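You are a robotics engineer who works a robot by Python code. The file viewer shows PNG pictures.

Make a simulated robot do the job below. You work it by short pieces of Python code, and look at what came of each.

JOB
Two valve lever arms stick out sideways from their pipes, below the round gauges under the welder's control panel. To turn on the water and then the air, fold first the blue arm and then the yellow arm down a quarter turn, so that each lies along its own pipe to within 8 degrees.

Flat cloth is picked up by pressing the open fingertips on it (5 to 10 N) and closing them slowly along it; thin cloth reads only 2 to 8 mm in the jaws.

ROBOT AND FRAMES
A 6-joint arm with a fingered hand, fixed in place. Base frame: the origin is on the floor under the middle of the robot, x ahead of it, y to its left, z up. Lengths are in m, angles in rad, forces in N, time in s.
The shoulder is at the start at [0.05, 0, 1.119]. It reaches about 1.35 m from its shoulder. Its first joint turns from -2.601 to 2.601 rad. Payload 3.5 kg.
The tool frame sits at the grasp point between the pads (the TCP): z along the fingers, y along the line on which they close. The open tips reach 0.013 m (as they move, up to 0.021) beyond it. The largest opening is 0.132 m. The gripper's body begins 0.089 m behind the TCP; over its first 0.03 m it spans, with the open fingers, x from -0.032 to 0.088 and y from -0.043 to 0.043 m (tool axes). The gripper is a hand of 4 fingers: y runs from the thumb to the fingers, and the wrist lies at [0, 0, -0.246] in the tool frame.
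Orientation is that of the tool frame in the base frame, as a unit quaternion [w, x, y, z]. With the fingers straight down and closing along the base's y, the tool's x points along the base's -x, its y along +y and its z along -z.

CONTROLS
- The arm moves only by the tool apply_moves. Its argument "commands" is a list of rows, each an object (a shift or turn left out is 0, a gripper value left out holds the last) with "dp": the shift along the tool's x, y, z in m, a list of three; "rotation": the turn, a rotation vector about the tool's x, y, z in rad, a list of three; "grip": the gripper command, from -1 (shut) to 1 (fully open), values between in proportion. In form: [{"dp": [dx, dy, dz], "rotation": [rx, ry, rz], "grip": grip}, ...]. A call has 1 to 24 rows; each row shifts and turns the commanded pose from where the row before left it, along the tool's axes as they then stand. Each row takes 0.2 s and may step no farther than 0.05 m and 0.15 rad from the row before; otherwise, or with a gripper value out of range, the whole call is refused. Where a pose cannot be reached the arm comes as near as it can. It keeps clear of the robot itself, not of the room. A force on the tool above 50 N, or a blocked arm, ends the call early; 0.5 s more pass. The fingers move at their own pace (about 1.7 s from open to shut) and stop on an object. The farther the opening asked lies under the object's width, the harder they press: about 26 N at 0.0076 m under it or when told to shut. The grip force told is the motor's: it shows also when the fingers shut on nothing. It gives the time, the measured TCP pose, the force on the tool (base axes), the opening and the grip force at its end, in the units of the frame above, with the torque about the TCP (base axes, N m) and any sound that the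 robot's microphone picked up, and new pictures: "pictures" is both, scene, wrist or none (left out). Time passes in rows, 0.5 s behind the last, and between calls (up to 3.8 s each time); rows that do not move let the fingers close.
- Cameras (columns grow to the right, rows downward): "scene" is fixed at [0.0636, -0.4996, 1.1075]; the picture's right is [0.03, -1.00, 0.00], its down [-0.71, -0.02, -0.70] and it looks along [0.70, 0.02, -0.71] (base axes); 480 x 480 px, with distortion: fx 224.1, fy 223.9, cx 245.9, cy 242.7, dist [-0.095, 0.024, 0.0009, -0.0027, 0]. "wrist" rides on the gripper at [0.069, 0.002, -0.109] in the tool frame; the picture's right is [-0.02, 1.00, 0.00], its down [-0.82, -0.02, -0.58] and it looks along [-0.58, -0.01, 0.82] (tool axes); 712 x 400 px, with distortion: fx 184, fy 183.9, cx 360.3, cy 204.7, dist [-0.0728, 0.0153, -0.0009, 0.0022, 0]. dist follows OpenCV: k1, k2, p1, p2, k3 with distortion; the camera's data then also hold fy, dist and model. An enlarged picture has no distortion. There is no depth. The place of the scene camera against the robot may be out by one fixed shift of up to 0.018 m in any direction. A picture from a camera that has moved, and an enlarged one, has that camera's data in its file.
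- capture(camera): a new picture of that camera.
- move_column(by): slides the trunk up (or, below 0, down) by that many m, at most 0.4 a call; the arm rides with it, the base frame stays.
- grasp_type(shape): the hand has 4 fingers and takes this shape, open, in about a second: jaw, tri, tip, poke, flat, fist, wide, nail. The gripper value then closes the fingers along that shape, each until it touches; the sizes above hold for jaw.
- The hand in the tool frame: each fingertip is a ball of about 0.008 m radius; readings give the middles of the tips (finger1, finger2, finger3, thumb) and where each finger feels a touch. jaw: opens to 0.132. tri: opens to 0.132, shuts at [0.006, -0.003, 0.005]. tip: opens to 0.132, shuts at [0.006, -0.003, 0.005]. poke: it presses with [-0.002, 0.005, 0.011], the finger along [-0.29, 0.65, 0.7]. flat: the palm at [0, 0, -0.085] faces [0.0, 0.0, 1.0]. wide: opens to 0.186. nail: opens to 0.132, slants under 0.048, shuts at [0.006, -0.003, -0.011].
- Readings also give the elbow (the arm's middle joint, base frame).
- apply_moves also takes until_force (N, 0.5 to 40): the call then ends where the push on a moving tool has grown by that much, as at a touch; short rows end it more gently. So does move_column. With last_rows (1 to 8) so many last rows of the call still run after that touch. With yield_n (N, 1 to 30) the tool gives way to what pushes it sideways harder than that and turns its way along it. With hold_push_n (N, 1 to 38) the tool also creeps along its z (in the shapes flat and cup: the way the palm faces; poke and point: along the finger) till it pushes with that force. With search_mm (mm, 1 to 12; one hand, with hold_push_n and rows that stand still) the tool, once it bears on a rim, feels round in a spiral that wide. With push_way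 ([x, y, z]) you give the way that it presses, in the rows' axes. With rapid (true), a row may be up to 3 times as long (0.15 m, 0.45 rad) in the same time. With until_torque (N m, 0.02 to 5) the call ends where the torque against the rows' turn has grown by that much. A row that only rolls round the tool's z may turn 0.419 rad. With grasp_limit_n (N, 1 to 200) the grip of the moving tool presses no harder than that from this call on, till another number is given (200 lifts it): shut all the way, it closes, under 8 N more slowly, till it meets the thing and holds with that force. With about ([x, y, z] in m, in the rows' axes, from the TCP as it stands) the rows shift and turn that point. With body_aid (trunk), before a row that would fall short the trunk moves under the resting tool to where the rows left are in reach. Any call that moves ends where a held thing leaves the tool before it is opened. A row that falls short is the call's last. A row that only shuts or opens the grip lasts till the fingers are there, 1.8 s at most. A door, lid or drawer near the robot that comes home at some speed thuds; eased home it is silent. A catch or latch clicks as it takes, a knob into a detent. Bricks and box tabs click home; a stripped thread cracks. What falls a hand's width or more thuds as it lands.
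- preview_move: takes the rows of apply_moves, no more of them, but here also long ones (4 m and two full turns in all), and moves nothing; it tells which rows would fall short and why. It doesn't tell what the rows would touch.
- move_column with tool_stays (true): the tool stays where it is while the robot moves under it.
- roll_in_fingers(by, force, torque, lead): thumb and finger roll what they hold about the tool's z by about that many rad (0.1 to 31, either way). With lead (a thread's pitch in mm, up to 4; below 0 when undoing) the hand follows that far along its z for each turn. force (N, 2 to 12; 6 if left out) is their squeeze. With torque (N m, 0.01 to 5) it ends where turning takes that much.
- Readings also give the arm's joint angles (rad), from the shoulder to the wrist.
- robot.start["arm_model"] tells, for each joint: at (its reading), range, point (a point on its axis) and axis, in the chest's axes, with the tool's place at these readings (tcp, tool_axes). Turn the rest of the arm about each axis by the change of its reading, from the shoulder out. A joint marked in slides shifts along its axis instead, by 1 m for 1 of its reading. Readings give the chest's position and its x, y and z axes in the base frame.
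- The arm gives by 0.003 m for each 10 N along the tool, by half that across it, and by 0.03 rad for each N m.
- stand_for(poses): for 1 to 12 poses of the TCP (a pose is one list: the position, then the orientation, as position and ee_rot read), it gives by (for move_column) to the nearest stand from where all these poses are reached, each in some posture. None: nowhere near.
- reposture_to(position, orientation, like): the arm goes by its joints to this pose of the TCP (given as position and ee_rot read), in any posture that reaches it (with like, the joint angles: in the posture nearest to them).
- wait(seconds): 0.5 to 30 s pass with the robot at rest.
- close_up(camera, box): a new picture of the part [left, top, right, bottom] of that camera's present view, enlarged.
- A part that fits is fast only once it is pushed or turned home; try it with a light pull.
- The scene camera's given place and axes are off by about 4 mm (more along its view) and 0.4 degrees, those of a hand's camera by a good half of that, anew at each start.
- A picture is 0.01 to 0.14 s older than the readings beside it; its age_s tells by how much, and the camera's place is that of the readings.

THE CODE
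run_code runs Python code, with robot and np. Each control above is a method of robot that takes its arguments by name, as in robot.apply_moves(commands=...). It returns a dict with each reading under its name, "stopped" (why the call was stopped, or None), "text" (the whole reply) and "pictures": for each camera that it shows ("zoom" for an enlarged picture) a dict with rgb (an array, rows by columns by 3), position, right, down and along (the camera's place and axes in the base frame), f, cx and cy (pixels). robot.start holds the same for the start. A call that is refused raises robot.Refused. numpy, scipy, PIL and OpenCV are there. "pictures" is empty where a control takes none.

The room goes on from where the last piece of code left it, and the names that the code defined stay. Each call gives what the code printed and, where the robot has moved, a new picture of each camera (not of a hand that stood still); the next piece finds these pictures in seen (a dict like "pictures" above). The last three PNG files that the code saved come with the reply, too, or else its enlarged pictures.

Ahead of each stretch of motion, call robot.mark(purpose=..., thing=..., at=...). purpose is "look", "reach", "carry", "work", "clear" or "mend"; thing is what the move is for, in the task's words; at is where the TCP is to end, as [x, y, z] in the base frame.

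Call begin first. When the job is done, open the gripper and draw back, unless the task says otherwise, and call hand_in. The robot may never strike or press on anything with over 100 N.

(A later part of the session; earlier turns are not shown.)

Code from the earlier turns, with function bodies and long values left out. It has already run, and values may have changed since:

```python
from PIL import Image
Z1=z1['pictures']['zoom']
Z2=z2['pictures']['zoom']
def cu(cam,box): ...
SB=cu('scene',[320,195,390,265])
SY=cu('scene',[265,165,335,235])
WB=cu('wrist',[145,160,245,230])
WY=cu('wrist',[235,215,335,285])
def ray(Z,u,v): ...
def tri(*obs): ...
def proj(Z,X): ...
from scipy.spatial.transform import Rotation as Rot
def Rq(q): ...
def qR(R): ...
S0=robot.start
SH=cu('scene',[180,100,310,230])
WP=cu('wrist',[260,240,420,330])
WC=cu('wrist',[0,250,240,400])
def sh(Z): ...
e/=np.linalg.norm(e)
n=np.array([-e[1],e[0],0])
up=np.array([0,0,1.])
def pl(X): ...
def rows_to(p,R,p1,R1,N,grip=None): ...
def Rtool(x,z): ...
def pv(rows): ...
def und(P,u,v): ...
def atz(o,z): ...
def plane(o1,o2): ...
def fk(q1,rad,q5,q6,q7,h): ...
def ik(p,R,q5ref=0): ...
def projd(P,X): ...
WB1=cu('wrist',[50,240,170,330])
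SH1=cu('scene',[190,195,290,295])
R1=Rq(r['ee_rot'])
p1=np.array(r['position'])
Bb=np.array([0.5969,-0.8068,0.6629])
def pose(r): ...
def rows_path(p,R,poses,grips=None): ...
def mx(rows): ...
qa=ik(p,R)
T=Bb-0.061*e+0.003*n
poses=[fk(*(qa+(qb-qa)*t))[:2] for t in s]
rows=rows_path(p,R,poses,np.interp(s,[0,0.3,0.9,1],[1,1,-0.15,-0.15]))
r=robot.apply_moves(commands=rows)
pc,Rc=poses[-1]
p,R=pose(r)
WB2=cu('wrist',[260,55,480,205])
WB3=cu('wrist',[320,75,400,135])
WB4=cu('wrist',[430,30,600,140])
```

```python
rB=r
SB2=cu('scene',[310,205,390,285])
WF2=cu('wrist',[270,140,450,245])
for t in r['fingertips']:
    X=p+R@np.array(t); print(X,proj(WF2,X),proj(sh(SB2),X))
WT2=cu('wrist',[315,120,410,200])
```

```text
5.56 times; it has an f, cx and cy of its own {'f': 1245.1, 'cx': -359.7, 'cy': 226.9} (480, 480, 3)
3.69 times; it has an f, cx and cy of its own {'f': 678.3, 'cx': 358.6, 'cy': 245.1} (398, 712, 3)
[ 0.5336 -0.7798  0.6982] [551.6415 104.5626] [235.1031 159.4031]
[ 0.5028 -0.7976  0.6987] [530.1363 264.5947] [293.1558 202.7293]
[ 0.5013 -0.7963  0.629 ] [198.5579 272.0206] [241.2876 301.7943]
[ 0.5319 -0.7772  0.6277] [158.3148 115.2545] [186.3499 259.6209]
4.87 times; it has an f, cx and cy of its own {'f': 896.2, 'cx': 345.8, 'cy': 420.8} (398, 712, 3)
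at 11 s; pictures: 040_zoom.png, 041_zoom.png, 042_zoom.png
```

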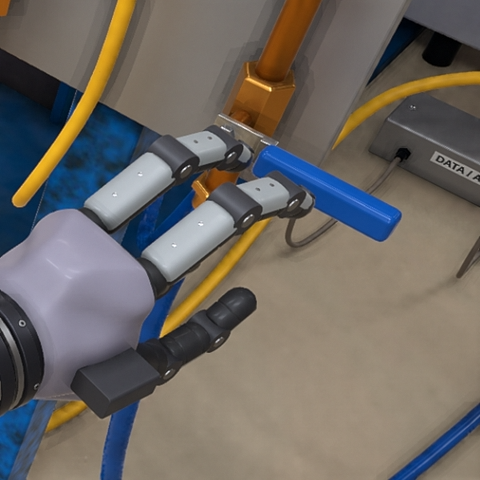

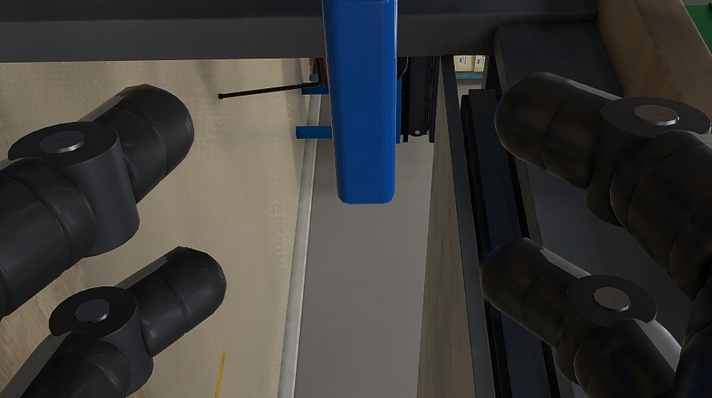

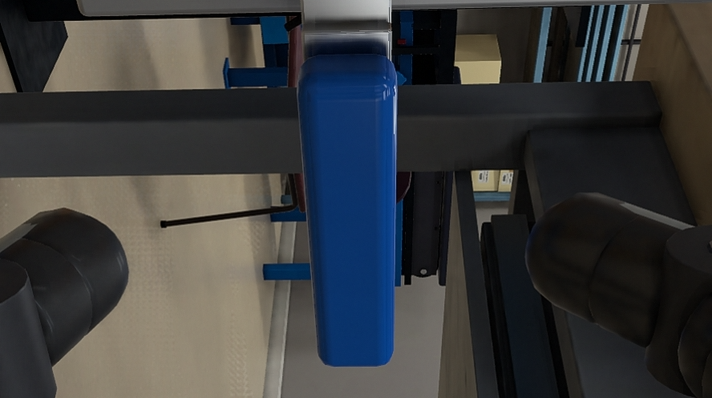

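```python
from scipy.optimize import least_squares
def tipsW(r):
    p,R=pose(r);return [p+R@np.array(t) for t in r['fingertips']]
tB=tipsW(rB);t0=tipsW(S0)
t1=[p1+R1@np.array(t) for t in S0['fingertips']]
# obs: (camera kind, picture, u, v, point name or xyz, sigma px)
OBS=[('w',WF2,541,116,tB[0],3),('w',WF2,517,273,tB[1],3),('w',WF2,191,283,tB[2],3),('w',WF2,150,128,tB[3],3),
('s',SB2,237,157,tB[0],4),('s',SB2,298,202,tB[1],4),('s',SB2,242,301,tB[2],3),
('s',SH,70,359,t0[0],3),('s',SH,338,363,t0[3],3),('s',SH1,91,317,t1[0],3),('s',SH1,366,323,t1[3],3),
('s',SB,192,217,'bb',2.5),('w',WB,449,237,'bb',5),('w',WB1,333,209,'bb',8),('w',WB3,357,200,'bb',4),
('s',Z1,344,214,'g',2),('w',Z2,207,275,'g',3),('w',WB4,371,239,'g',4),
('s',Z1,472,72,'sc',2),('w',WC,63,226,'sc',6),('w',WB4,609,300,'sc',4),
('s',SY,257,255,'yb',2.5),('w',WY,329,146,'yb',4),
('s',SY,110,190,'yt',5),('w',WY,505,230,'yt',5),
('s',SB,378,323,'bt',5),('w',WB,172,82,'bt',7),('w',WT2,356,358,'bt',8),
('s',Z1,457,141,'tr',2),('w',Z2,30,352,'tr',4),
]
def adj(Z,x):
    A=np.column_stack([Z['right'],Z['down'],Z['along']]);A2=A@Rot.from_rotvec(x[3:6]).as_matrix()
    Y=dict(Z);Y['position']=np.array(Z['position'])+A@x[:3];Y['right'],Y['down'],Y['along']=A2.T;return Y
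def BA(OBS):
    names=sorted({o[4] for o in OBS if isinstance(o[4],str)})
    X0=[tri(*[(o[1],o[2],o[3]) for o in OBS if isinstance(o[4],str) and o[4]==nm])[0] for nm in names]
    def f(x):
        res=[]
        for k,Z,u,v,P,s in OBS:
            X=x[12+3*names.index(P):15+3*names.index(P)] if isinstance(P,str) else P
            res+=list((proj(adj(Z,x[:6] if k=='w' else x[6:12]),X)-[u,v])/s)
        res+=list(x[:3]/0.0025)+list(x[3:6]/0.005)+list(x[6:9]/0.01)+list(x[9:12]/0.007)
        return np.array(res)
    s=least_squares(f,np.r_[np.zeros(12),np.ravel(X0)],x_scale=0.01)
    return s,{nm:s.x[12+3*i:15+3*i] for i,nm in enumerate(names)}
s,PT=BA(OBS);print(s.x[:12],s.cost)
for o,rr in zip(OBS,s.fun[:2*len(OBS)].reshape(-1,2)): print(o[0],o[4] if isinstance(o[4],str) else 'tip',np.round(rr*o[5],1))
for k,v in PT.items(): print(k,v,pl(v))
SA=cu('scene',[260,210,370,320])
```

```text
[ 0.0022 -0.0015 -0.0021  0.0041 -0.0023  0.005   0.0004 -0.0068  0.0014
 -0.0028 -0.0005  0.0028] 7.052378129502413
w tip [-3.7  1.3]
w tip [2.2 0.5]
w tip [ 1.6 -0.7]
w tip [1.2 1.8]
s tip [-0.8 -0.3]
s tip [-3.5 -2. ]
s tip [ 0.6 -1.7]
s tip [-0.4 -0.5]
s tip [ 0.1 -1. ]
s tip [0.5 0.4]
s tip [ 0.6 -0.3]
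s bb [-0.2  2.5]
w bb [-1.5 -2. ]
w bb [-8.1  2.5]
w bb [-0.  -2.1]
s g [ 0.9 -0. ]
w g [ 0.2 -1.9]
w g [ 0.5 -1. ]
s sc [-0.2 -0.7]
w sc [-0.3 -2.9]
w sc [-0.1  0.1]
s yb [-0.2  0.3]
w yb [-0.5  0.7]
s yt [ 0.6 -0.8]
w yt [ 0.6 -0.7]
s bt [1.5 1.3]
w bt [ 2.5 -3.2]
w bt [ 3.6 -3.1]
s tr [-0.   0.4]
w tr [-0.1  1.2]
bb [ 0.5892 -0.8029  0.6648] [-0.0027  0.0082  0.6648]
bt [ 0.5195 -0.8642  0.6655] [-0.0952  0.0144  0.6655]
g [ 0.6005 -0.8139  0.8024] [-0.0025 -0.0075  0.8024]
sc [ 0.6008 -0.8557  0.9101] [-0.0319 -0.0372  0.9101]
tr [ 0.6054 -0.8732  0.8592] [-0.0411 -0.0529  0.8592]
yb [ 0.7121 -0.6787  0.6673] [0.1721 0.0086 0.6673]
yt [ 0.7696 -0.608   0.6691] [0.2627 0.0177 0.6691]
4.15 times; it has an f, cx and cy of its own {'f': 930.2, 'cx': -58.6, 'cy': 143.0} (480, 480, 3)
at 11 s; pictures: 043_zoom.png
```

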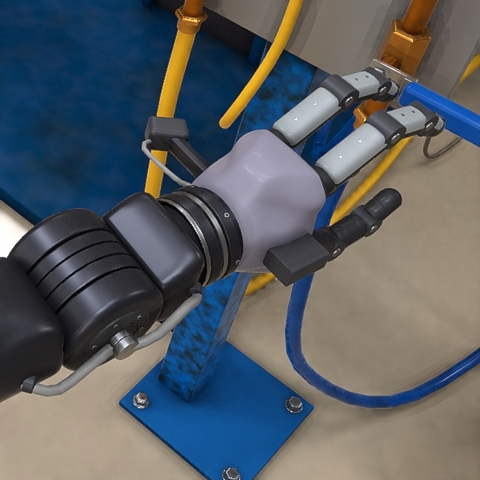

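```python
XW,XS=s.x[:6].copy(),s.x[6:12].copy()
aw=lambda Z:adj(Z,XW);asn=lambda Z:adj(Z,XS)
Bb=PT['bb'].copy();Yb=PT['yb'].copy()
e=(Yb-Bb)*[1,1,0];e/=np.linalg.norm(e);n=np.array([-e[1],e[0],0]);print(e)
big=Image.fromarray(SB['rgb']).crop((160,170,420,370)).resize((1040,800),Image.LANCZOS)
from PIL import ImageDraw
def box_pts(P0,a,b,c): return [P0+x*e+y*n+z*up for x in a for y in b for z in c]
def draw_box(img,Z,pts,off=(0,0),k=1,col='red'):
    d=ImageDraw.Draw(img);uv=[(proj(Z,X)-off+0.5)*k for X in pts]
    for i in range(8):
        for b in (1,2,4):
            if not i&b: d.line([tuple(uv[i]),tuple(uv[i|b])],fill=col)
H=box_pts(Bb,(-0.027,-0.096),(-0.003,0.008),(-0.009,0.009))
draw_box(big,asn(SB),H,(160,170),4);big.save('a.png')
im=Image.fromarray(WT2['rgb']).resize((1424,796));draw_box(im,aw(WT2),H,k=2);im.save('b.png')
im=Image.fromarray(WB['rgb']).resize((1424,796));draw_box(im,aw(WB),H,k=2);im.save('c.png')
```

```text
[0.7033 0.7109 0.    ]
at 11 s; pictures: a.png, b.png, c.png
```

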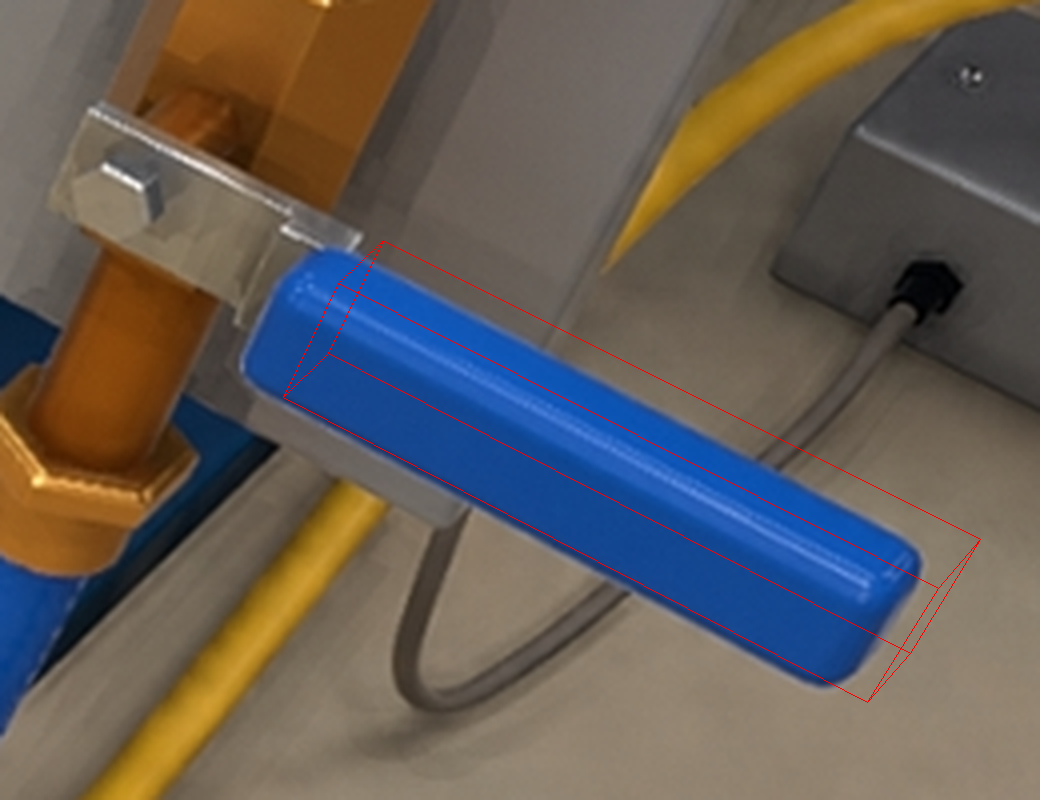

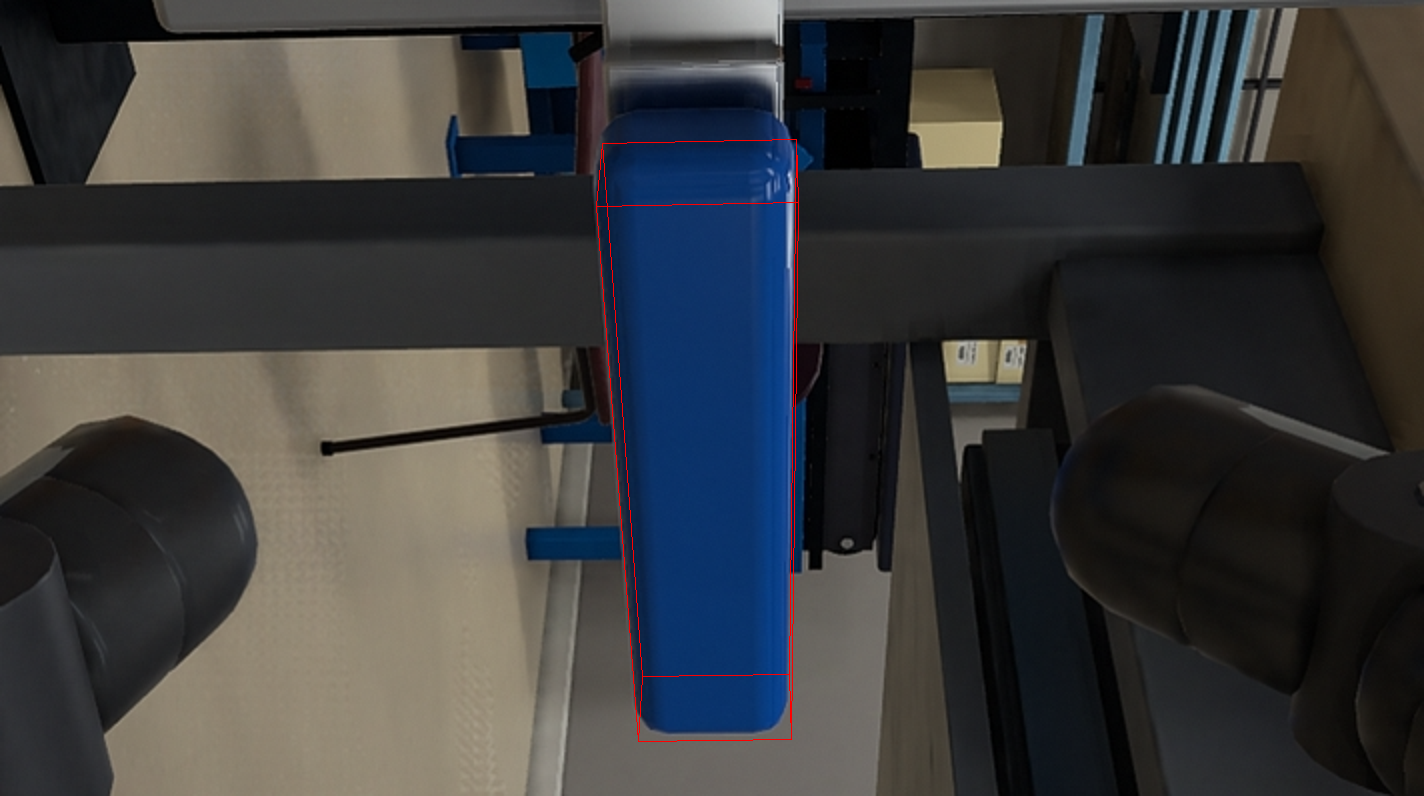

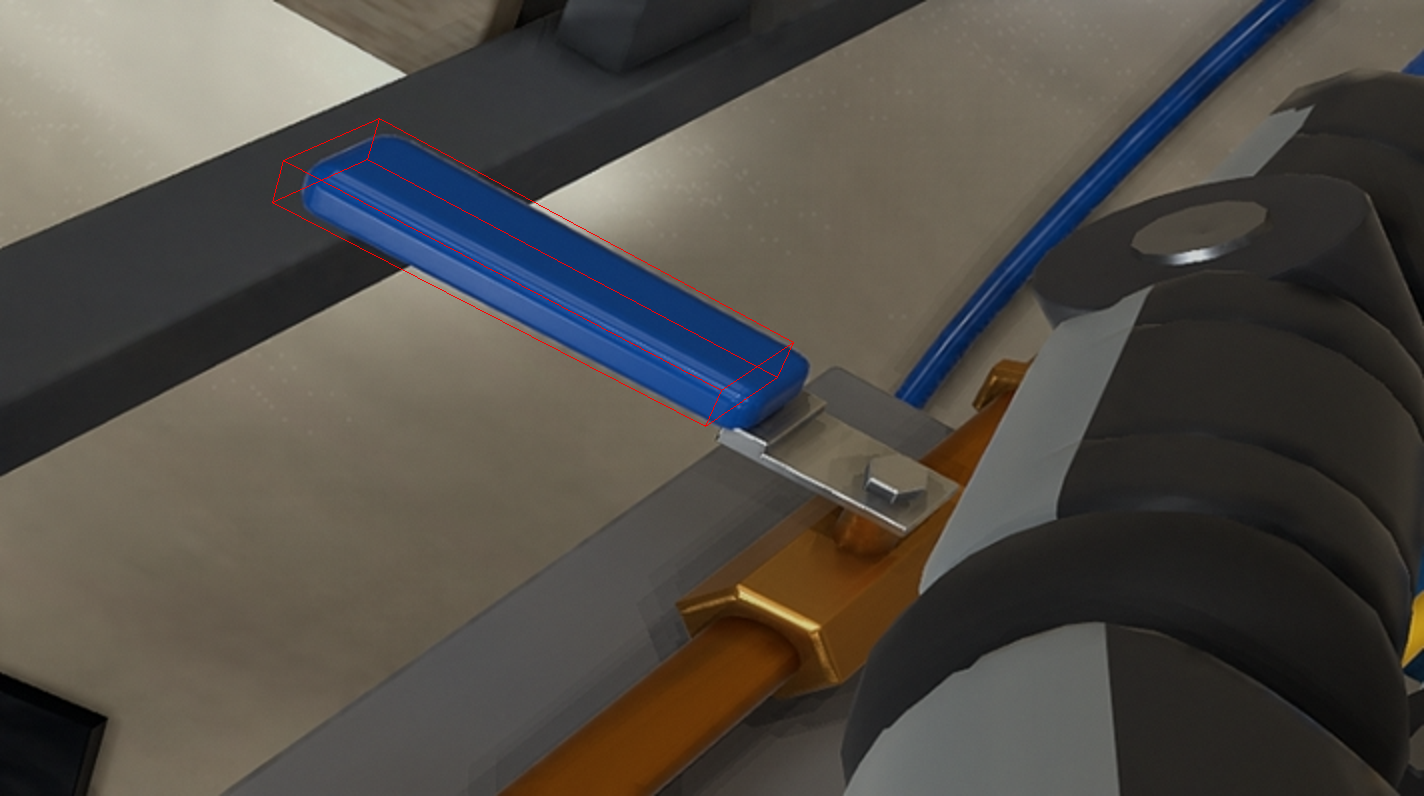

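```python
Lw=0.2463
hW=qa[5]  # commanded wrist height
def feas(P,R):
    # pitch the hand about the TCP so that the wrist lies at the trunk's height
    z=R[:,2];hz=z*[1,1,0];hz/=np.linalg.norm(hz)
    sz=(P[2]-hW)/Lw;z2=hz*np.sqrt(1-sz*sz)+sz*up
    ax=np.cross(z,z2);sn=np.linalg.norm(ax)
    return P,(Rot.from_rotvec(ax/sn*np.arcsin(sn)).as_matrix()@R if sn>1e-9 else R)
def turn(P,R,piv,ang):
    Q=Rot.from_rotvec(ang*(-n)).as_matrix()   # positive = clockwise seen from the robot
    return feas(piv+Q@(P-piv),Q@R)
def ease(N,k=3.0):
    v=np.minimum(1,np.minimum(np.arange(1,N+1),np.arange(N,0,-1))/k);return np.cumsum(v)/v.sum()
def lerp(A,B,t):
    return feas(A[0]+(B[0]-A[0])*t,A[1]@Rot.from_rotvec(t*Rot.from_matrix(A[1].T@B[1]).as_rotvec()).as_matrix())
T=Bb-0.061*e+0.0025*n
d=T[:2]-[0.05,0];q1g=-np.arctan2(d[1],d[0]);q6g=np.arcsin((T[2]-hW)/Lw);radg=np.linalg.norm(d)-Lw*np.cos(q6g)
G=fk(q1g,radg,0,q6g,0,hW);print(T,G[0],(G[2]-Bb)@e,(G[2]-Bb)@n)
G=G[:2]
app=[lerp((pc,Rc),G,t) for t in ease(7,2.5)]
trn=[turn(*G,Bb,np.pi/2*t) for t in ease(16)]
rowsA=rows_path(pc,Rc,app);print(mx(rowsA))
rowsT=rows_path(*G,trn);print(mx(rowsT))
print(pv(rowsA+rowsT))
qq=0
for P,Rr in trn:
    q=ik(P,Rr,qq);qq=q[2];print(q)
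```

```text
[ 0.5445 -0.8445  0.6648] [ 0.5445 -0.8445  0.6648] 0.0025426148839521527 0.24039742267402592
(np.float64(0.012715561738183096), np.float64(0.0016907755254579795))
(np.float64(0.006840594562937481), np.float64(0.11238873513684237))
every row is in reach
[ 1.0413  0.7325  0.0397 -0.0318 -0.0036  0.6704]
[ 1.0419  0.7326  0.0961 -0.0505  0.0123  0.6704]
[ 1.0428  0.7327  0.1634 -0.0788  0.0534  0.6704]
[ 1.0437  0.7329  0.2241 -0.1072  0.1014  0.6704]
[ 1.0446  0.733   0.2817 -0.1358  0.1525  0.6704]
[ 1.0455  0.7332  0.3376 -0.1643  0.2055  0.6704]
[ 1.0463  0.7334  0.3921 -0.1927  0.2601  0.6704]
[ 1.0472  0.7336  0.4457 -0.2209  0.3159  0.6704]
[ 1.048   0.7338  0.4983 -0.2487  0.3729  0.6704]
[ 1.0488  0.7341  0.5502 -0.276   0.4309  0.6704]
[ 1.0495  0.7343  0.6015 -0.3026  0.4899  0.6704]
[ 1.0501  0.7346  0.6523 -0.3284  0.5497  0.6704]
[ 1.0506  0.7348  0.7026 -0.3532  0.6104  0.6704]
[ 1.051   0.7351  0.7527 -0.377   0.6716  0.6704]
[ 1.0513  0.7353  0.7859 -0.3921  0.7128  0.6704]
[ 1.0514  0.7353  0.8025 -0.3994  0.7335  0.6704]
at 11 s; pictures: scene, wrist
```

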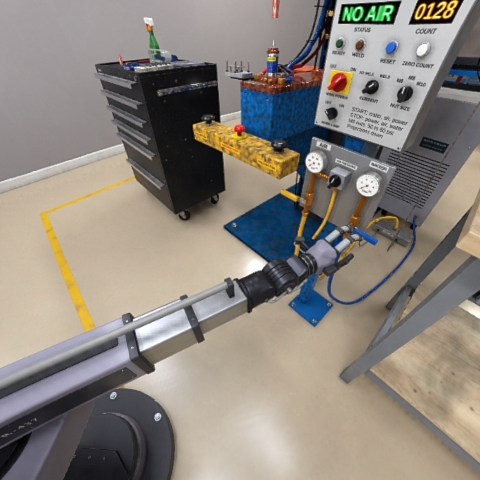

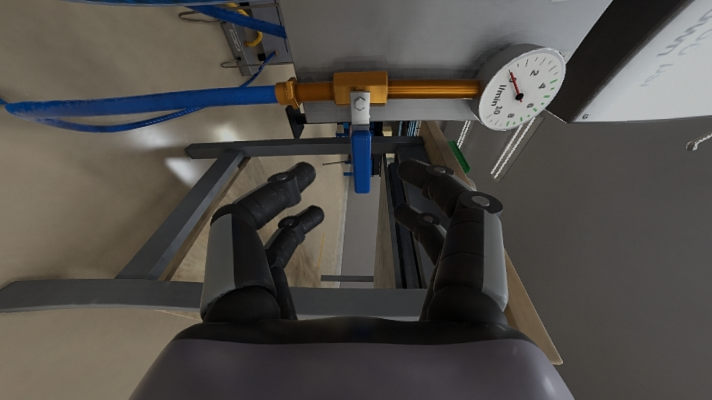

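```python
robot.mark(purpose='reach',thing='blue valve lever arm',at=G[0].tolist())
rowsA=rows_path(pc+0.5*(p-pc),Rc,app,-0.35)
r=robot.apply_moves(commands=rowsA);print(r['text'])
pc,Rc=G
p,R=pose(r);print(p-pc,Rot.from_matrix(Rc.T@R).as_rotvec())
W5=cu('wrist',[250,60,470,280])
H=box_pts(Bb,(-0.023,-0.093),(-0.002,0.008),(-0.009,0.009))
im=Image.fromarray(W5['rgb']).resize((1424,796));draw_box(im,aw(W5),H,k=2)
u=proj(aw(W5),Bb)*2;ImageDraw.Draw(im).ellipse([u[0]-4,u[1]-4,u[0]+4,u[1]+4],outline='red');im.save('b.png')
S5=cu('scene',[320,200,400,280]);Image.fromarray(S5['rgb']).save('a.png')
```

```text
t: 13.1
position: [0.5443, -0.8441, 0.6647]
ee_rot: [0.676, 0.689, 0.189, 0.183]
contact_force: [0.0, 0.2, -0.4]
moment: [0.0, 0.01, -0.01]
width: 0.0428
finger_force: 0.0
shape: jaw
fingertips: [[0.0177, 0.0297, 0.0042], [-0.0174, 0.0294, 0.006], [-0.018, -0.0294, 0.005], [0.0178, -0.0286, 0.0048]]
joint angles: [1.042, 0.0, 0.126, 0.126, 0.136, -0.023, -0.14]
elbow: [0.3636, -0.5443, 0.6713]
joints allow a turn about the tool's z of: [3.665, -3.665]
trunk travel left (down, up): [-0.336, 0.634]
chest position: [0.0005, 0.0011, 0.6708]
chest axes: [[1.0, 0.0, 0.0], [0.0, 1.0, 0.0], [0.0, 0.0, 1.0]]
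[-0.0002  0.0004 -0.0001] [-0.0026  0.0023 -0.0034]
1.71 times; it has an f, cx and cy of its own {'f': 314.1, 'cx': 357.9, 'cy': 263.5} (398, 712, 3)
5.49 times; it has an f, cx and cy of its own {'f': 1229.7, 'cx': -412.3, 'cy': 256.5} (480, 480, 3)
at 13 s; pictures: scene, wrist, b.png, a.png
```

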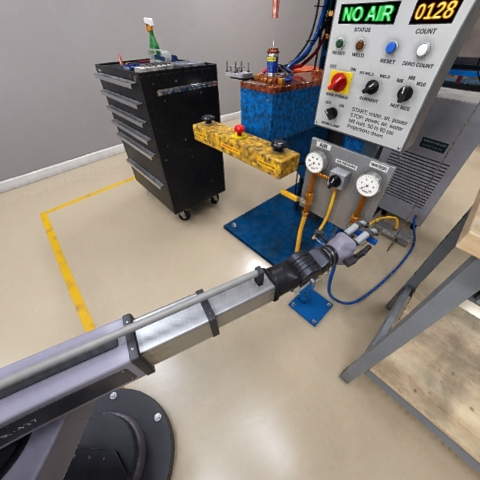

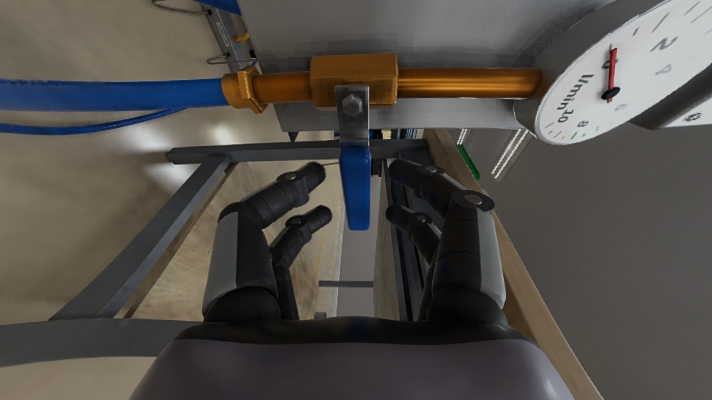

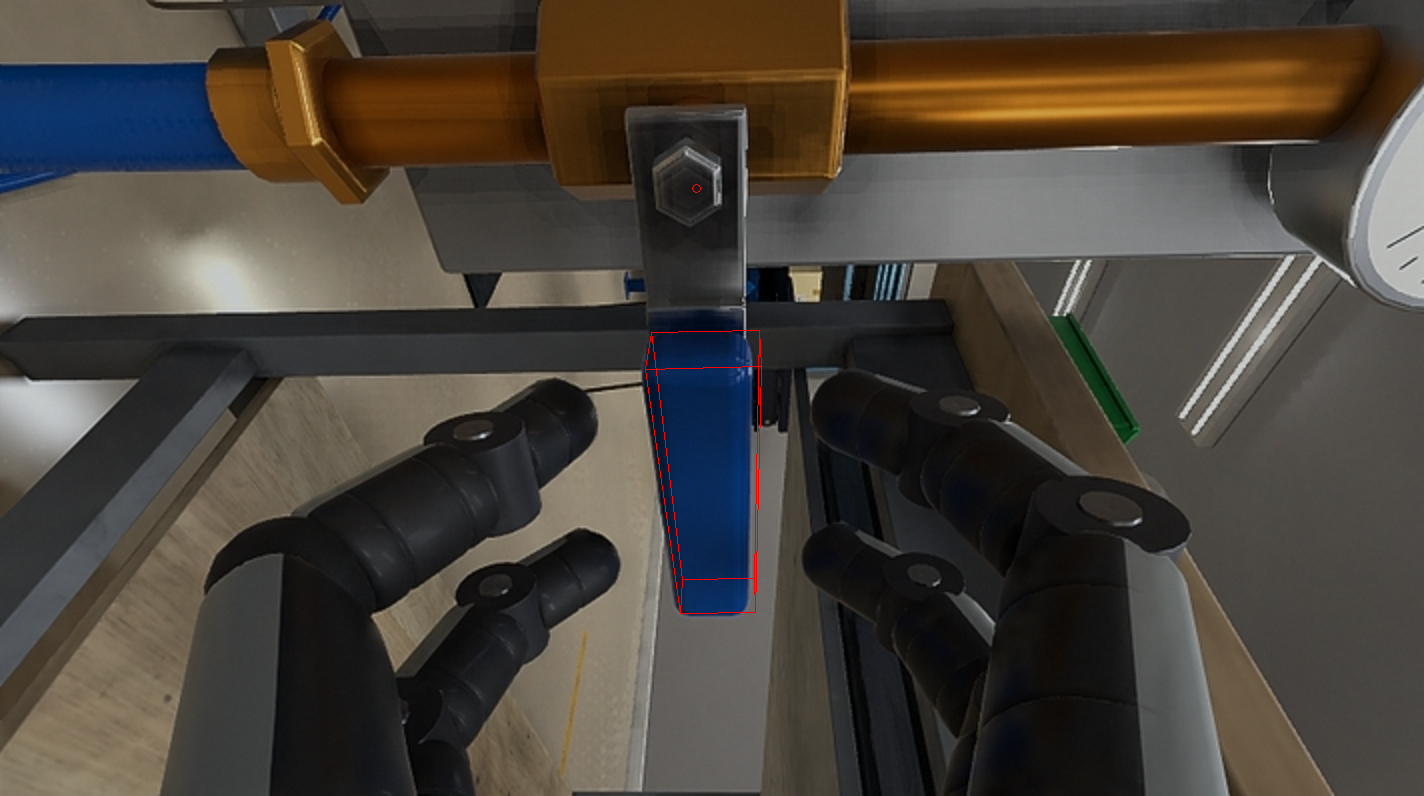

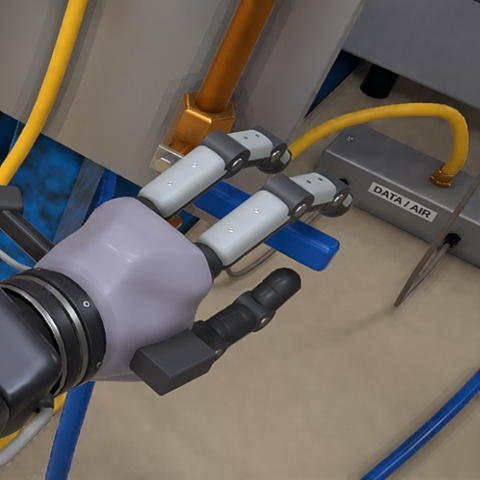

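```python
r=robot.apply_moves(commands=[{'grip':-1}],grasp_limit_n=20);print(r['text'])
```

```text
t: 15.1
position: [0.545, -0.846, 0.664]
ee_rot: [0.675, 0.69, 0.19, 0.181]
contact_force: [10.1, 1.3, 0.2]
mean force: [2.14, -0.3, 0.0]
moment: [-0.06, 0.11, -0.26]
width: 0.0116
finger_force: 19.6
shape: jaw
fingertips: [[0.018, 0.0095, 0.0034], [-0.018, 0.0141, 0.0052], [-0.0181, -0.0127, 0.0041], [0.0194, -0.01, 0.0036]]
touch: [[0.0169, 0.01, -0.0003], [-0.0177, 0.009, 0.0048], [-0.0172, -0.0089, 0.0037], [0.018, -0.0081, -0.0013]]
joint angles: [1.042, 0.0, 0.127, 0.127, 0.117, -0.023, -0.124]
elbow: [0.3702, -0.547, 0.6682]
joints allow a turn about the tool's z of: [3.665, -3.665]
trunk travel left (down, up): [-0.336, 0.634]
chest position: [0.0009, 0.0011, 0.6707]
chest axes: [[1.0, 0.0001, -0.0006], [-0.0001, 1.0, 0.0001], [0.0006, -0.0001, 1.0]]
at 15 s; pictures: scene, wrist
```

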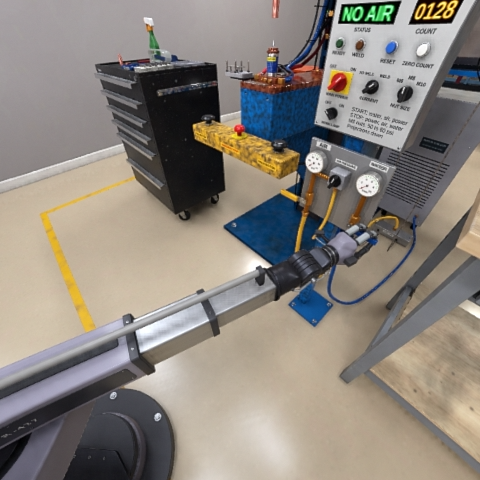

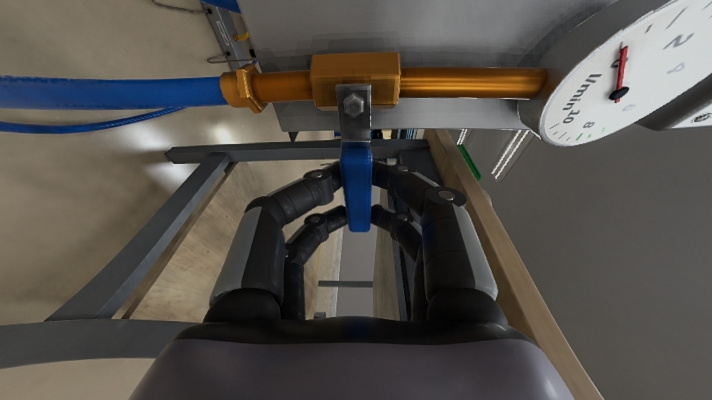

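```python
End=turn(*G,Bb,np.pi/2)
robot.mark(purpose='work',thing='blue valve lever arm',at=End[0].tolist())
a1=np.radians(84)
trn=[turn(*G,Bb,a1*t) for t in ease(16)]
r=robot.apply_moves(commands=rows_path(pc,Rc,trn));print(r['text'])
pc,Rc=trn[-1]
p,R=pose(r);print(p-pc,Rot.from_matrix(Rc.T@R).as_rotvec())
F=np.array(r['contact_force']);M=np.array(r['moment']);print('torque about axis',(M+np.cross(p-Bb,F))@(-n),'F e,n,z',F@e,F@n,F[2])
def lever_box(P0,ang):
    u=-e*np.cos(ang)-up*np.sin(ang);w=np.cross(n,u)
    return [P0+x*u+y*n+z*w for x in (0.023,0.093) for y in (-0.002,0.008) for z in (-0.009,0.009)]
W6=cu('wrist',[250,40,470,260])
im=Image.fromarray(W6['rgb']).resize((1424,796));draw_box(im,aw(W6),lever_box(Bb,a1),k=2);draw_box(im,aw(W6),lever_box(Bb,np.pi/2),k=2,col='lime');im.save('b.png')
```

```text
t: 18.6
position: [0.5838, -0.8075, 0.602]
ee_rot: [0.264, 0.754, -0.264, 0.54]
contact_force: [2.9, -5.0, 2.2]
moment: [-0.08, 0.41, 0.07]
width: 0.0108
finger_force: 19.8
shape: jaw
fingertips: [[0.0177, 0.0087, 0.0042], [-0.0179, 0.0147, 0.0049], [-0.0172, -0.0123, 0.004], [0.0177, -0.0111, 0.0042]]
touch: [[0.0164, 0.0087, -0.0011], [-0.0194, 0.011, 0.0044], [-0.0179, -0.0076, 0.0042], [0.0182, -0.0088, -0.0019]]
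joint angles: [1.049, 0.0, 0.129, 0.129, 0.73, -0.379, 0.688]
elbow: [0.3619, -0.5542, 0.6693]
joints allow a turn about the tool's z of: [2.269, -3.665]
trunk travel left (down, up): [-0.336, 0.634]
chest position: [0.0005, 0.0011, 0.6708]
chest axes: [[1.0, 0.0, 0.0], [0.0, 1.0, 0.0], [0.0, 0.0, 1.0]]
[ 0.0008 -0.0018 -0.0022] [-0.0055 -0.0092 -0.0137]
torque about axis -0.45597837656993634 F e,n,z -1.5148461966784934 -5.57810371008004 2.2
1.69 times; it has an f, cx and cy of its own {'f': 311.8, 'cx': 358.1, 'cy': 300.3} (398, 712, 3)
at 19 s; pictures: scene, wrist, b.png
```

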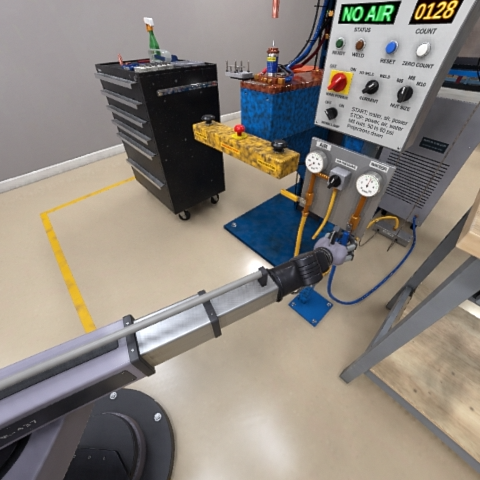

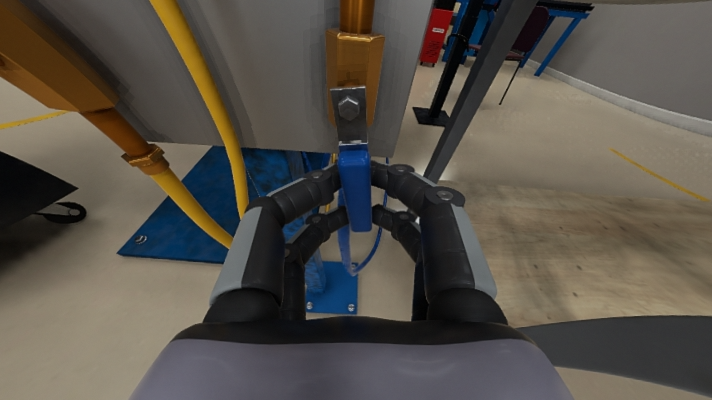

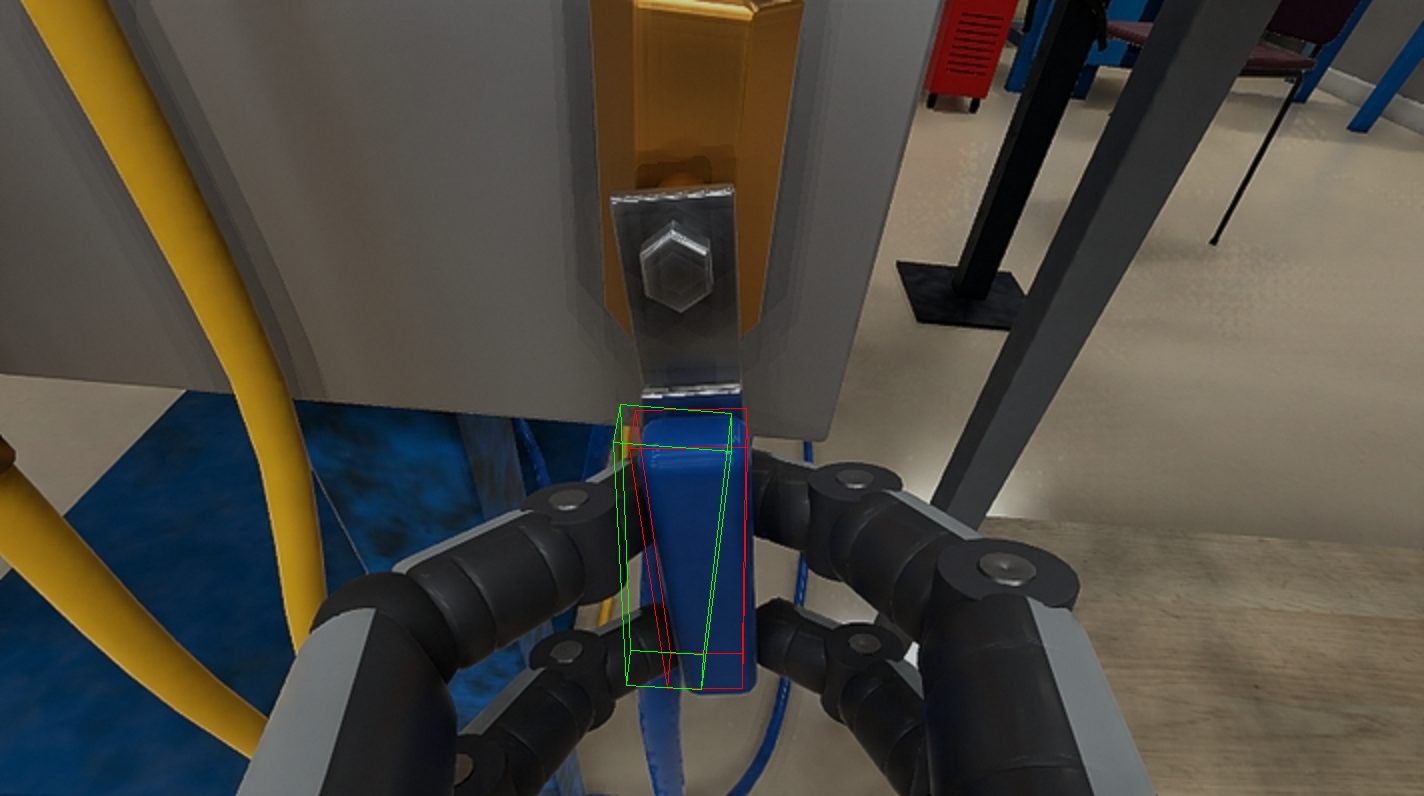

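```python
a2=np.radians(91.5)
trn=[turn(*G,Bb,a1+(a2-a1)*t) for t in (0.35,0.7,1.0)]
r=robot.apply_moves(commands=rows_path(pc,Rc,trn));print(r['text'])
pc,Rc=trn[-1]
p,R=pose(r);print(p-pc,Rot.from_matrix(Rc.T@R).as_rotvec())
F=np.array(r['contact_force']);M=np.array(r['moment']);print('torque about axis',(M+np.cross(p-Bb,F))@(-n),'F e,n,z',F@e,F@n,F[2])
W7=cu('wrist',[250,20,470,240])
im=Image.fromarray(W7['rgb']).resize((1424,796));draw_box(im,aw(W7),lever_box(Bb,np.pi/2),k=2,col='lime');im.save('b.png')
```

```text
t: 21.2
position: [0.5894, -0.8029, 0.6017]
ee_rot: [0.218, 0.741, -0.3, 0.56]
contact_force: [3.7, -5.8, -1.2]
moment: [-0.09, 0.41, 0.04]
width: 0.0107
finger_force: 19.5
shape: jaw
fingertips: [[0.0177, 0.0087, 0.0042], [-0.0179, 0.0147, 0.0049], [-0.0172, -0.0123, 0.004], [0.0177, -0.0111, 0.0042]]
touch: [[0.0171, 0.0093, -0.002], [-0.0191, 0.0108, 0.0051], [-0.0181, -0.0076, 0.0035], [0.018, -0.009, -0.0019]]
joint angles: [1.051, 0.0, 0.129, 0.129, 0.794, -0.405, 0.749]
elbow: [0.3619, -0.5542, 0.6693]
joints allow a turn about the tool's z of: [2.269, -3.665]
trunk travel left (down, up): [-0.336, 0.634]
chest position: [0.0006, 0.001, 0.6708]
chest axes: [[1.0, 0.0, -0.0002], [0.0, 1.0, 0.0002], [0.0002, -0.0002, 1.0]]
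[ 0.0008 -0.0029 -0.0022] [-0.0062 -0.0079 -0.018 ]
torque about axis -0.4485420930307027 F e,n,z -1.5209106603143394 -6.709458306252615 -1.2
1.68 times; it has an f, cx and cy of its own {'f': 309.1, 'cx': 358.4, 'cy': 336.3} (398, 712, 3)
at 21 s; pictures: scene, wrist, b.png
```

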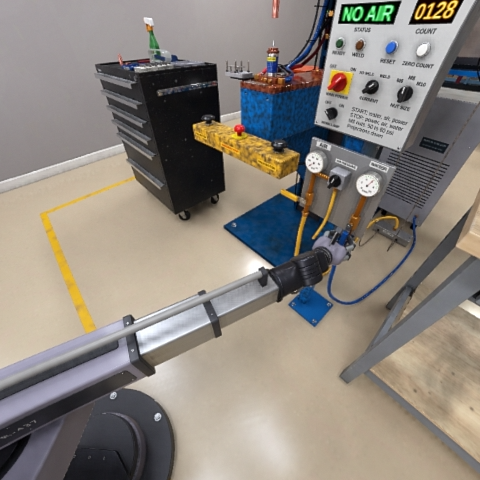

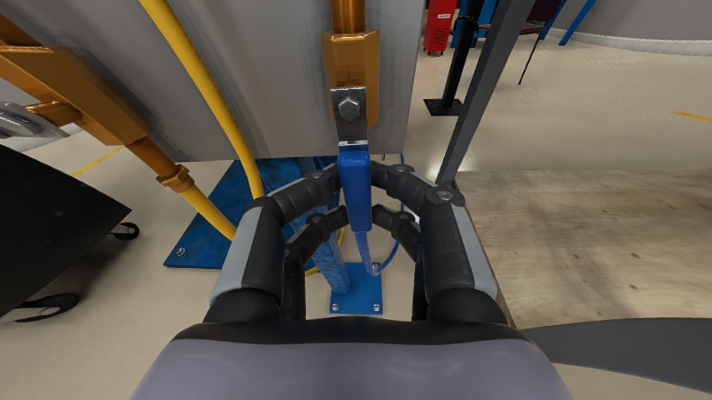

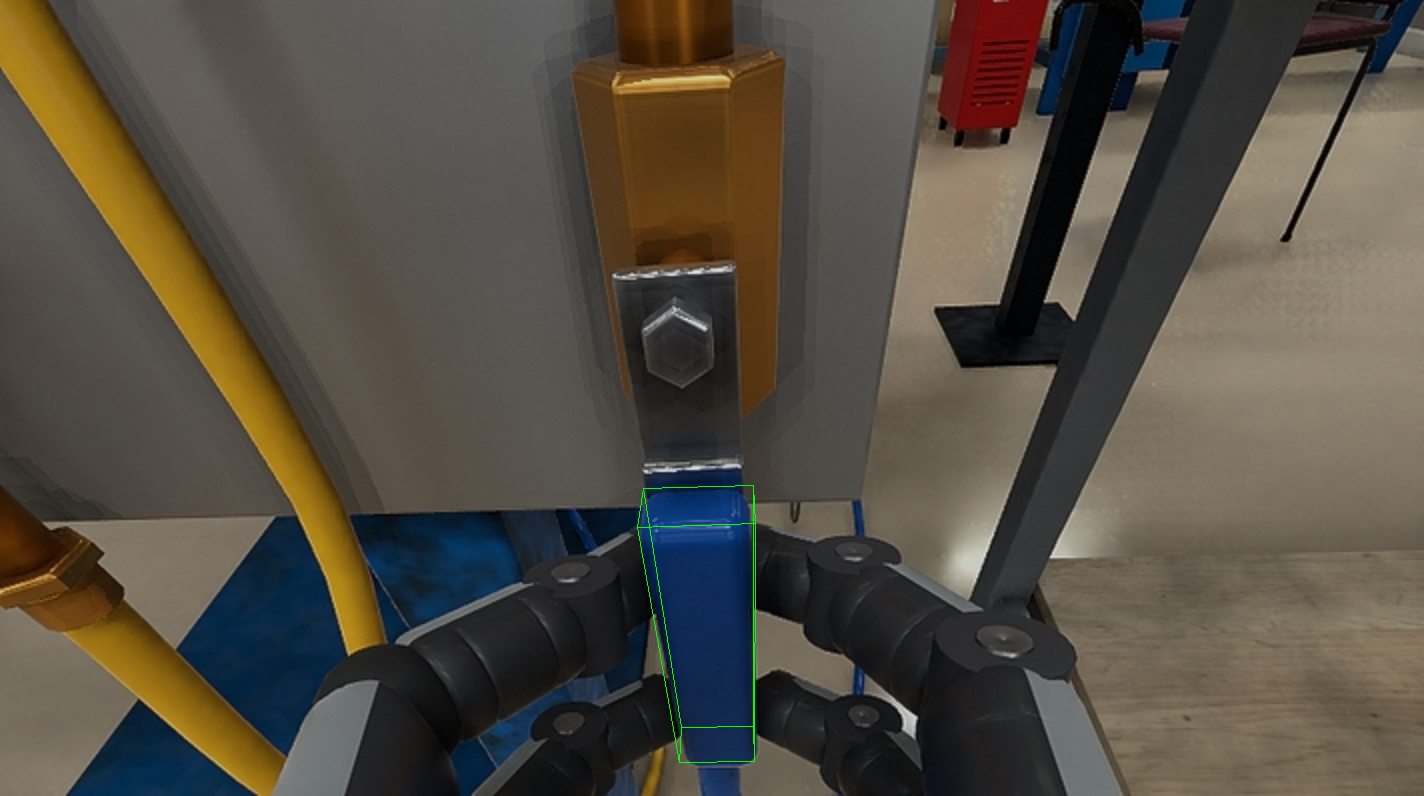

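```python
for nm,o in dict(palm_bot=((SH,360,298),(WP,232,135)),palm_top=((SH,368,238),(WP,203,250))).items():
    X,rr=tri((asn(o[0][0]),)+o[0][1:],(aw(o[1][0]),)+o[1][1:]);print(nm,X,rr,pl(X))
Yb=PT['yb'].copy();Yb[2]=0.665
def ygrasp(Yb,rg=0.061):
    T=Yb+rg*e+0.0025*n
    z=-n*np.sqrt(1-(rg/Lw)**2)+e*rg/Lw
    return feas(T,Rtool(-e,z))
GY=ygrasp(Yb);Ypre=(GY[0]+0.06*n,GY[1])
A=(pc,Rc)
def sm(x): x=np.clip(x,0,1);return x*x*(3-2*x)
path=[];N=21
for t in ease(N,2.5):
    w=sm((t-0.13)/0.87)
    P,Rr=lerp(A,GY,w)
    back=0.06*np.sin(np.pi/2*min(1,t/0.3))
    path.append(feas(P+back*n,Rr))
path=[A,A,A]+path
rowsX=rows_path(pc,Rc,path,-0.28)
print(mx(rowsX),pv(rowsX))
qq=0.8
for P,Rr in path[2:]:
    q=ik(P,Rr,qq);qq=q[2];print(pl(P),q)
```

```text
palm_bot [ 0.735  -0.5903  0.7394] [0.0008, 0.0008] [0.2537 0.0459 0.7394]
palm_top [ 0.746  -0.5931  0.7935] [0.0005, 0.0005] [0.2594 0.0361 0.7935]
(np.float64(0.02146395883247761), np.float64(0.13673723819500158)) every row is in reach
[0.0016 0.0025 0.6039] [ 1.0514  0.7354  0.8141 -0.4044  0.748   0.6704]
[0.0016 0.009  0.6039] [ 1.0538  0.7292  0.8179 -0.4061  0.7438  0.6704]
[0.0016 0.0216 0.6039] [ 1.0586  0.717   0.8254 -0.4096  0.7356  0.6704]
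[0.0016 0.0361 0.6039] [ 1.0642  0.7031  0.8342 -0.4138  0.7261  0.6704]
[0.0027 0.0481 0.6042] [ 1.0682  0.6913  0.8452 -0.4173  0.722   0.6704]
[0.0081 0.0569 0.6056] [ 1.0673  0.6817  0.8681 -0.4195  0.7356  0.6704]
[0.0174 0.0617 0.608 ] [ 1.0614  0.675   0.9009 -0.4203  0.7666  0.6704]
[0.0301 0.0625 0.6113] [ 1.0506  0.6715  0.9414 -0.4198  0.8134  0.6704]
[0.0456 0.0625 0.6154] [ 1.0368  0.6685  0.9889 -0.4188  0.8724  0.6704]
[0.0633 0.0625 0.62  ] [ 1.0203  0.6654  1.041  -0.4172  0.9417  0.6704]
[0.0826 0.0625 0.625 ] [ 1.0014  0.6624  1.095  -0.4141  1.0198  0.6704]
[0.1029 0.0625 0.6303] [ 0.9803  0.6594  1.1489 -0.4087  1.1045  0.6704]
[0.1237 0.0625 0.6357] [ 0.9574  0.6567  1.201  -0.4001  1.1932  0.6704]
[0.1443 0.0625 0.6411] [ 0.9332  0.6543  1.2509 -0.3877  1.2823  0.6704]
[0.1642 0.0625 0.6463] [ 0.9083  0.6523  1.2981 -0.3716  1.3683  0.6704]
[0.1828 0.0625 0.6512] [ 0.8837  0.6505  1.3428 -0.3527  1.4473  0.6704]
[0.1995 0.0625 0.6555] [ 0.8604  0.6492  1.3847 -0.3324  1.5158  0.6704]
[0.2137 0.0625 0.6592] [ 0.8397  0.6482  1.4229 -0.3125  1.5712  0.6704]
[0.2249 0.0625 0.6622] [ 0.8228  0.6476  1.4555 -0.2952  1.6118  0.6704]
[0.2324 0.0625 0.6641] [ 0.8112  0.6473  1.4793 -0.2828  1.6372  0.6704]
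[0.2354 0.0625 0.6649] [ 0.8065  0.6472  1.4892 -0.2777  1.6468  0.6704]
[0.2358 0.0625 0.665 ] [ 0.8059  0.6472  1.4906 -0.277   1.648   0.6704]
at 21 s; pictures: scene, wrist
```

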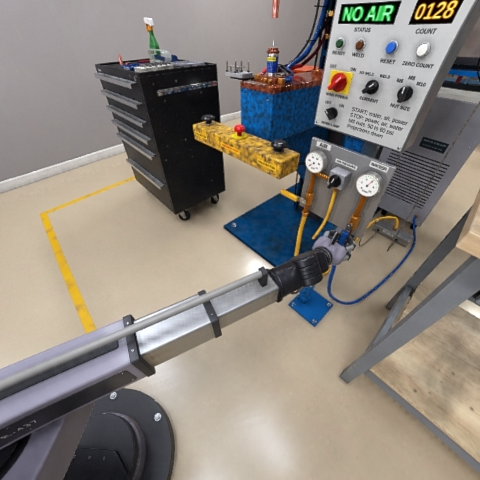

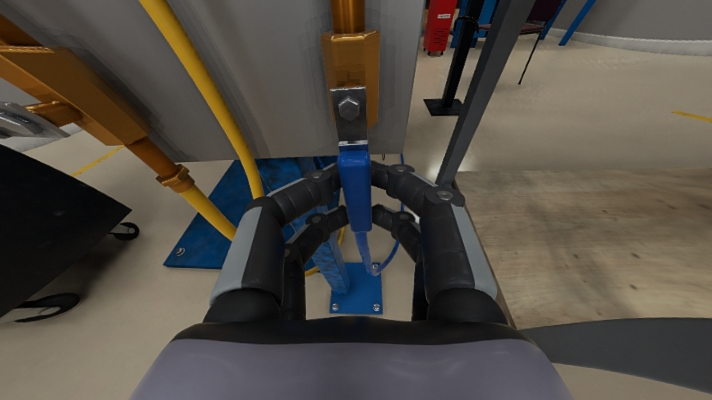

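```python
# hose centre line in the wrist picture W7 (half-size pixels) and rays from the scene picture
hw=np.array([(0,30),(60,130),(130,225),(200,325),(270,425),(320,505),(350,590),(366,645)])/2
for uv in [(226,240),(218,270),(205,310),(188,345),(168,378),(152,398)]:
    p_,d_=ray(asn(Z1),*uv);best=None
    for t in np.arange(0.55,1.0,0.001):
        X=p_+t*d_;c=X-aw(W7)['position']
        if c@aw(W7)['along']<0.02: continue
        u=proj(aw(W7),X)
        for a,b in zip(hw[:-1],hw[1:]):
            k=np.clip((u-a)@(b-a)/((b-a)@(b-a)),0,1);dd=np.linalg.norm(u-a-k*(b-a))
            if best is None or dd<best[0]: best=(dd,pl(X))
    print(uv,best)
```

```text
(226, 240) (np.float64(53.62515181643045), array([ 0.109 , -0.0827,  0.7001]))
(218, 270) (np.float64(14.409435550402018), array([ 0.0893, -0.0367,  0.6965]))
(205, 310) (np.float64(0.03633175933698253), array([ 0.0859, -0.0285,  0.6557]))
(188, 345) (np.float64(0.11628552460885903), array([ 0.093 , -0.0331,  0.6042]))
(168, 378) (np.float64(24.503465688232502), array([ 0.1023, -0.0319,  0.5527]))
(152, 398) (np.float64(52.51760571161858), array([ 0.1322, -0.0765,  0.4716]))
at 21 s; pictures: none, as the robot has not moved
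```

```python
robot.mark(purpose='clear',thing='blue valve lever arm',at=path[6][0].tolist())
r=robot.apply_moves(commands=[{'grip':-0.28}]);print(r['width'],r['contact_force'],r['stopped'])
if r['width']>0.035 and not r['stopped']:
    robot.mark(purpose='reach',thing='yellow valve lever arm',at=GY[0].tolist())
    r=robot.apply_moves(commands=rows_path(pc,Rc,path[3:],-0.28));print(r['text'])
    pc,Rc=path[-1]
    p,R=pose(r);print(p-pc,Rot.from_matrix(Rc.T@R).as_rotvec())
    W8=cu('wrist',[260,50,480,220])
    im=Image.fromarray(W8['rgb']).resize((1424,796));draw_box(im,aw(W8),lever_box(Yb,np.pi),k=2)
    u=proj(aw(W8),Yb)*2;ImageDraw.Draw(im).ellipse([u[0]-4,u[1]-4,u[0]+4,u[1]+4],outline='red');im.save('b.png');print(u/2)
    S8=cu('scene',[260,140,400,280]);Image.fromarray(S8['rgb']).save('a.png')
```

```text
0.0484 [-0.2, 0.2, -0.2] None
t: 27.6
position: [0.7107, -0.592, 0.6646]
ee_rot: [0.345, -0.358, 0.619, -0.608]
contact_force: [-0.4, -0.3, -0.7]
moment: [0.03, 0.0, 0.01]
width: 0.0486
finger_force: 0.1
shape: jaw
fingertips: [[0.0185, 0.032, 0.0049], [-0.0174, 0.0308, 0.0059], [-0.0176, -0.0317, 0.005], [0.0185, -0.0321, 0.0048]]
joint angles: [0.806, 0.0, 0.084, 0.084, 1.484, -0.276, 1.648]
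elbow: [0.427, -0.3939, 0.6722]
joints allow a turn about the tool's z of: [1.222, -4.538]
trunk travel left (down, up): [-0.336, 0.634]
chest position: [0.0005, 0.0011, 0.6708]
chest axes: [[1.0, 0.0, 0.0], [0.0, 1.0, 0.0], [0.0, 0.0, 1.0]]
[ 0.0001 -0.0007 -0.0004] [-0.0007  0.0005 -0.0082]
2.20 times; it has an f, cx and cy of its own {'f': 404.3, 'cx': 334.4, 'cy': 362.8} (398, 712, 3)
[313.9942  70.9836]
3.18 times; it has an f, cx and cy of its own {'f': 712.2, 'cx': -45.1, 'cy': 352.6} (480, 480, 3)
at 28 s; pictures: scene, wrist, b.png, a.png
```

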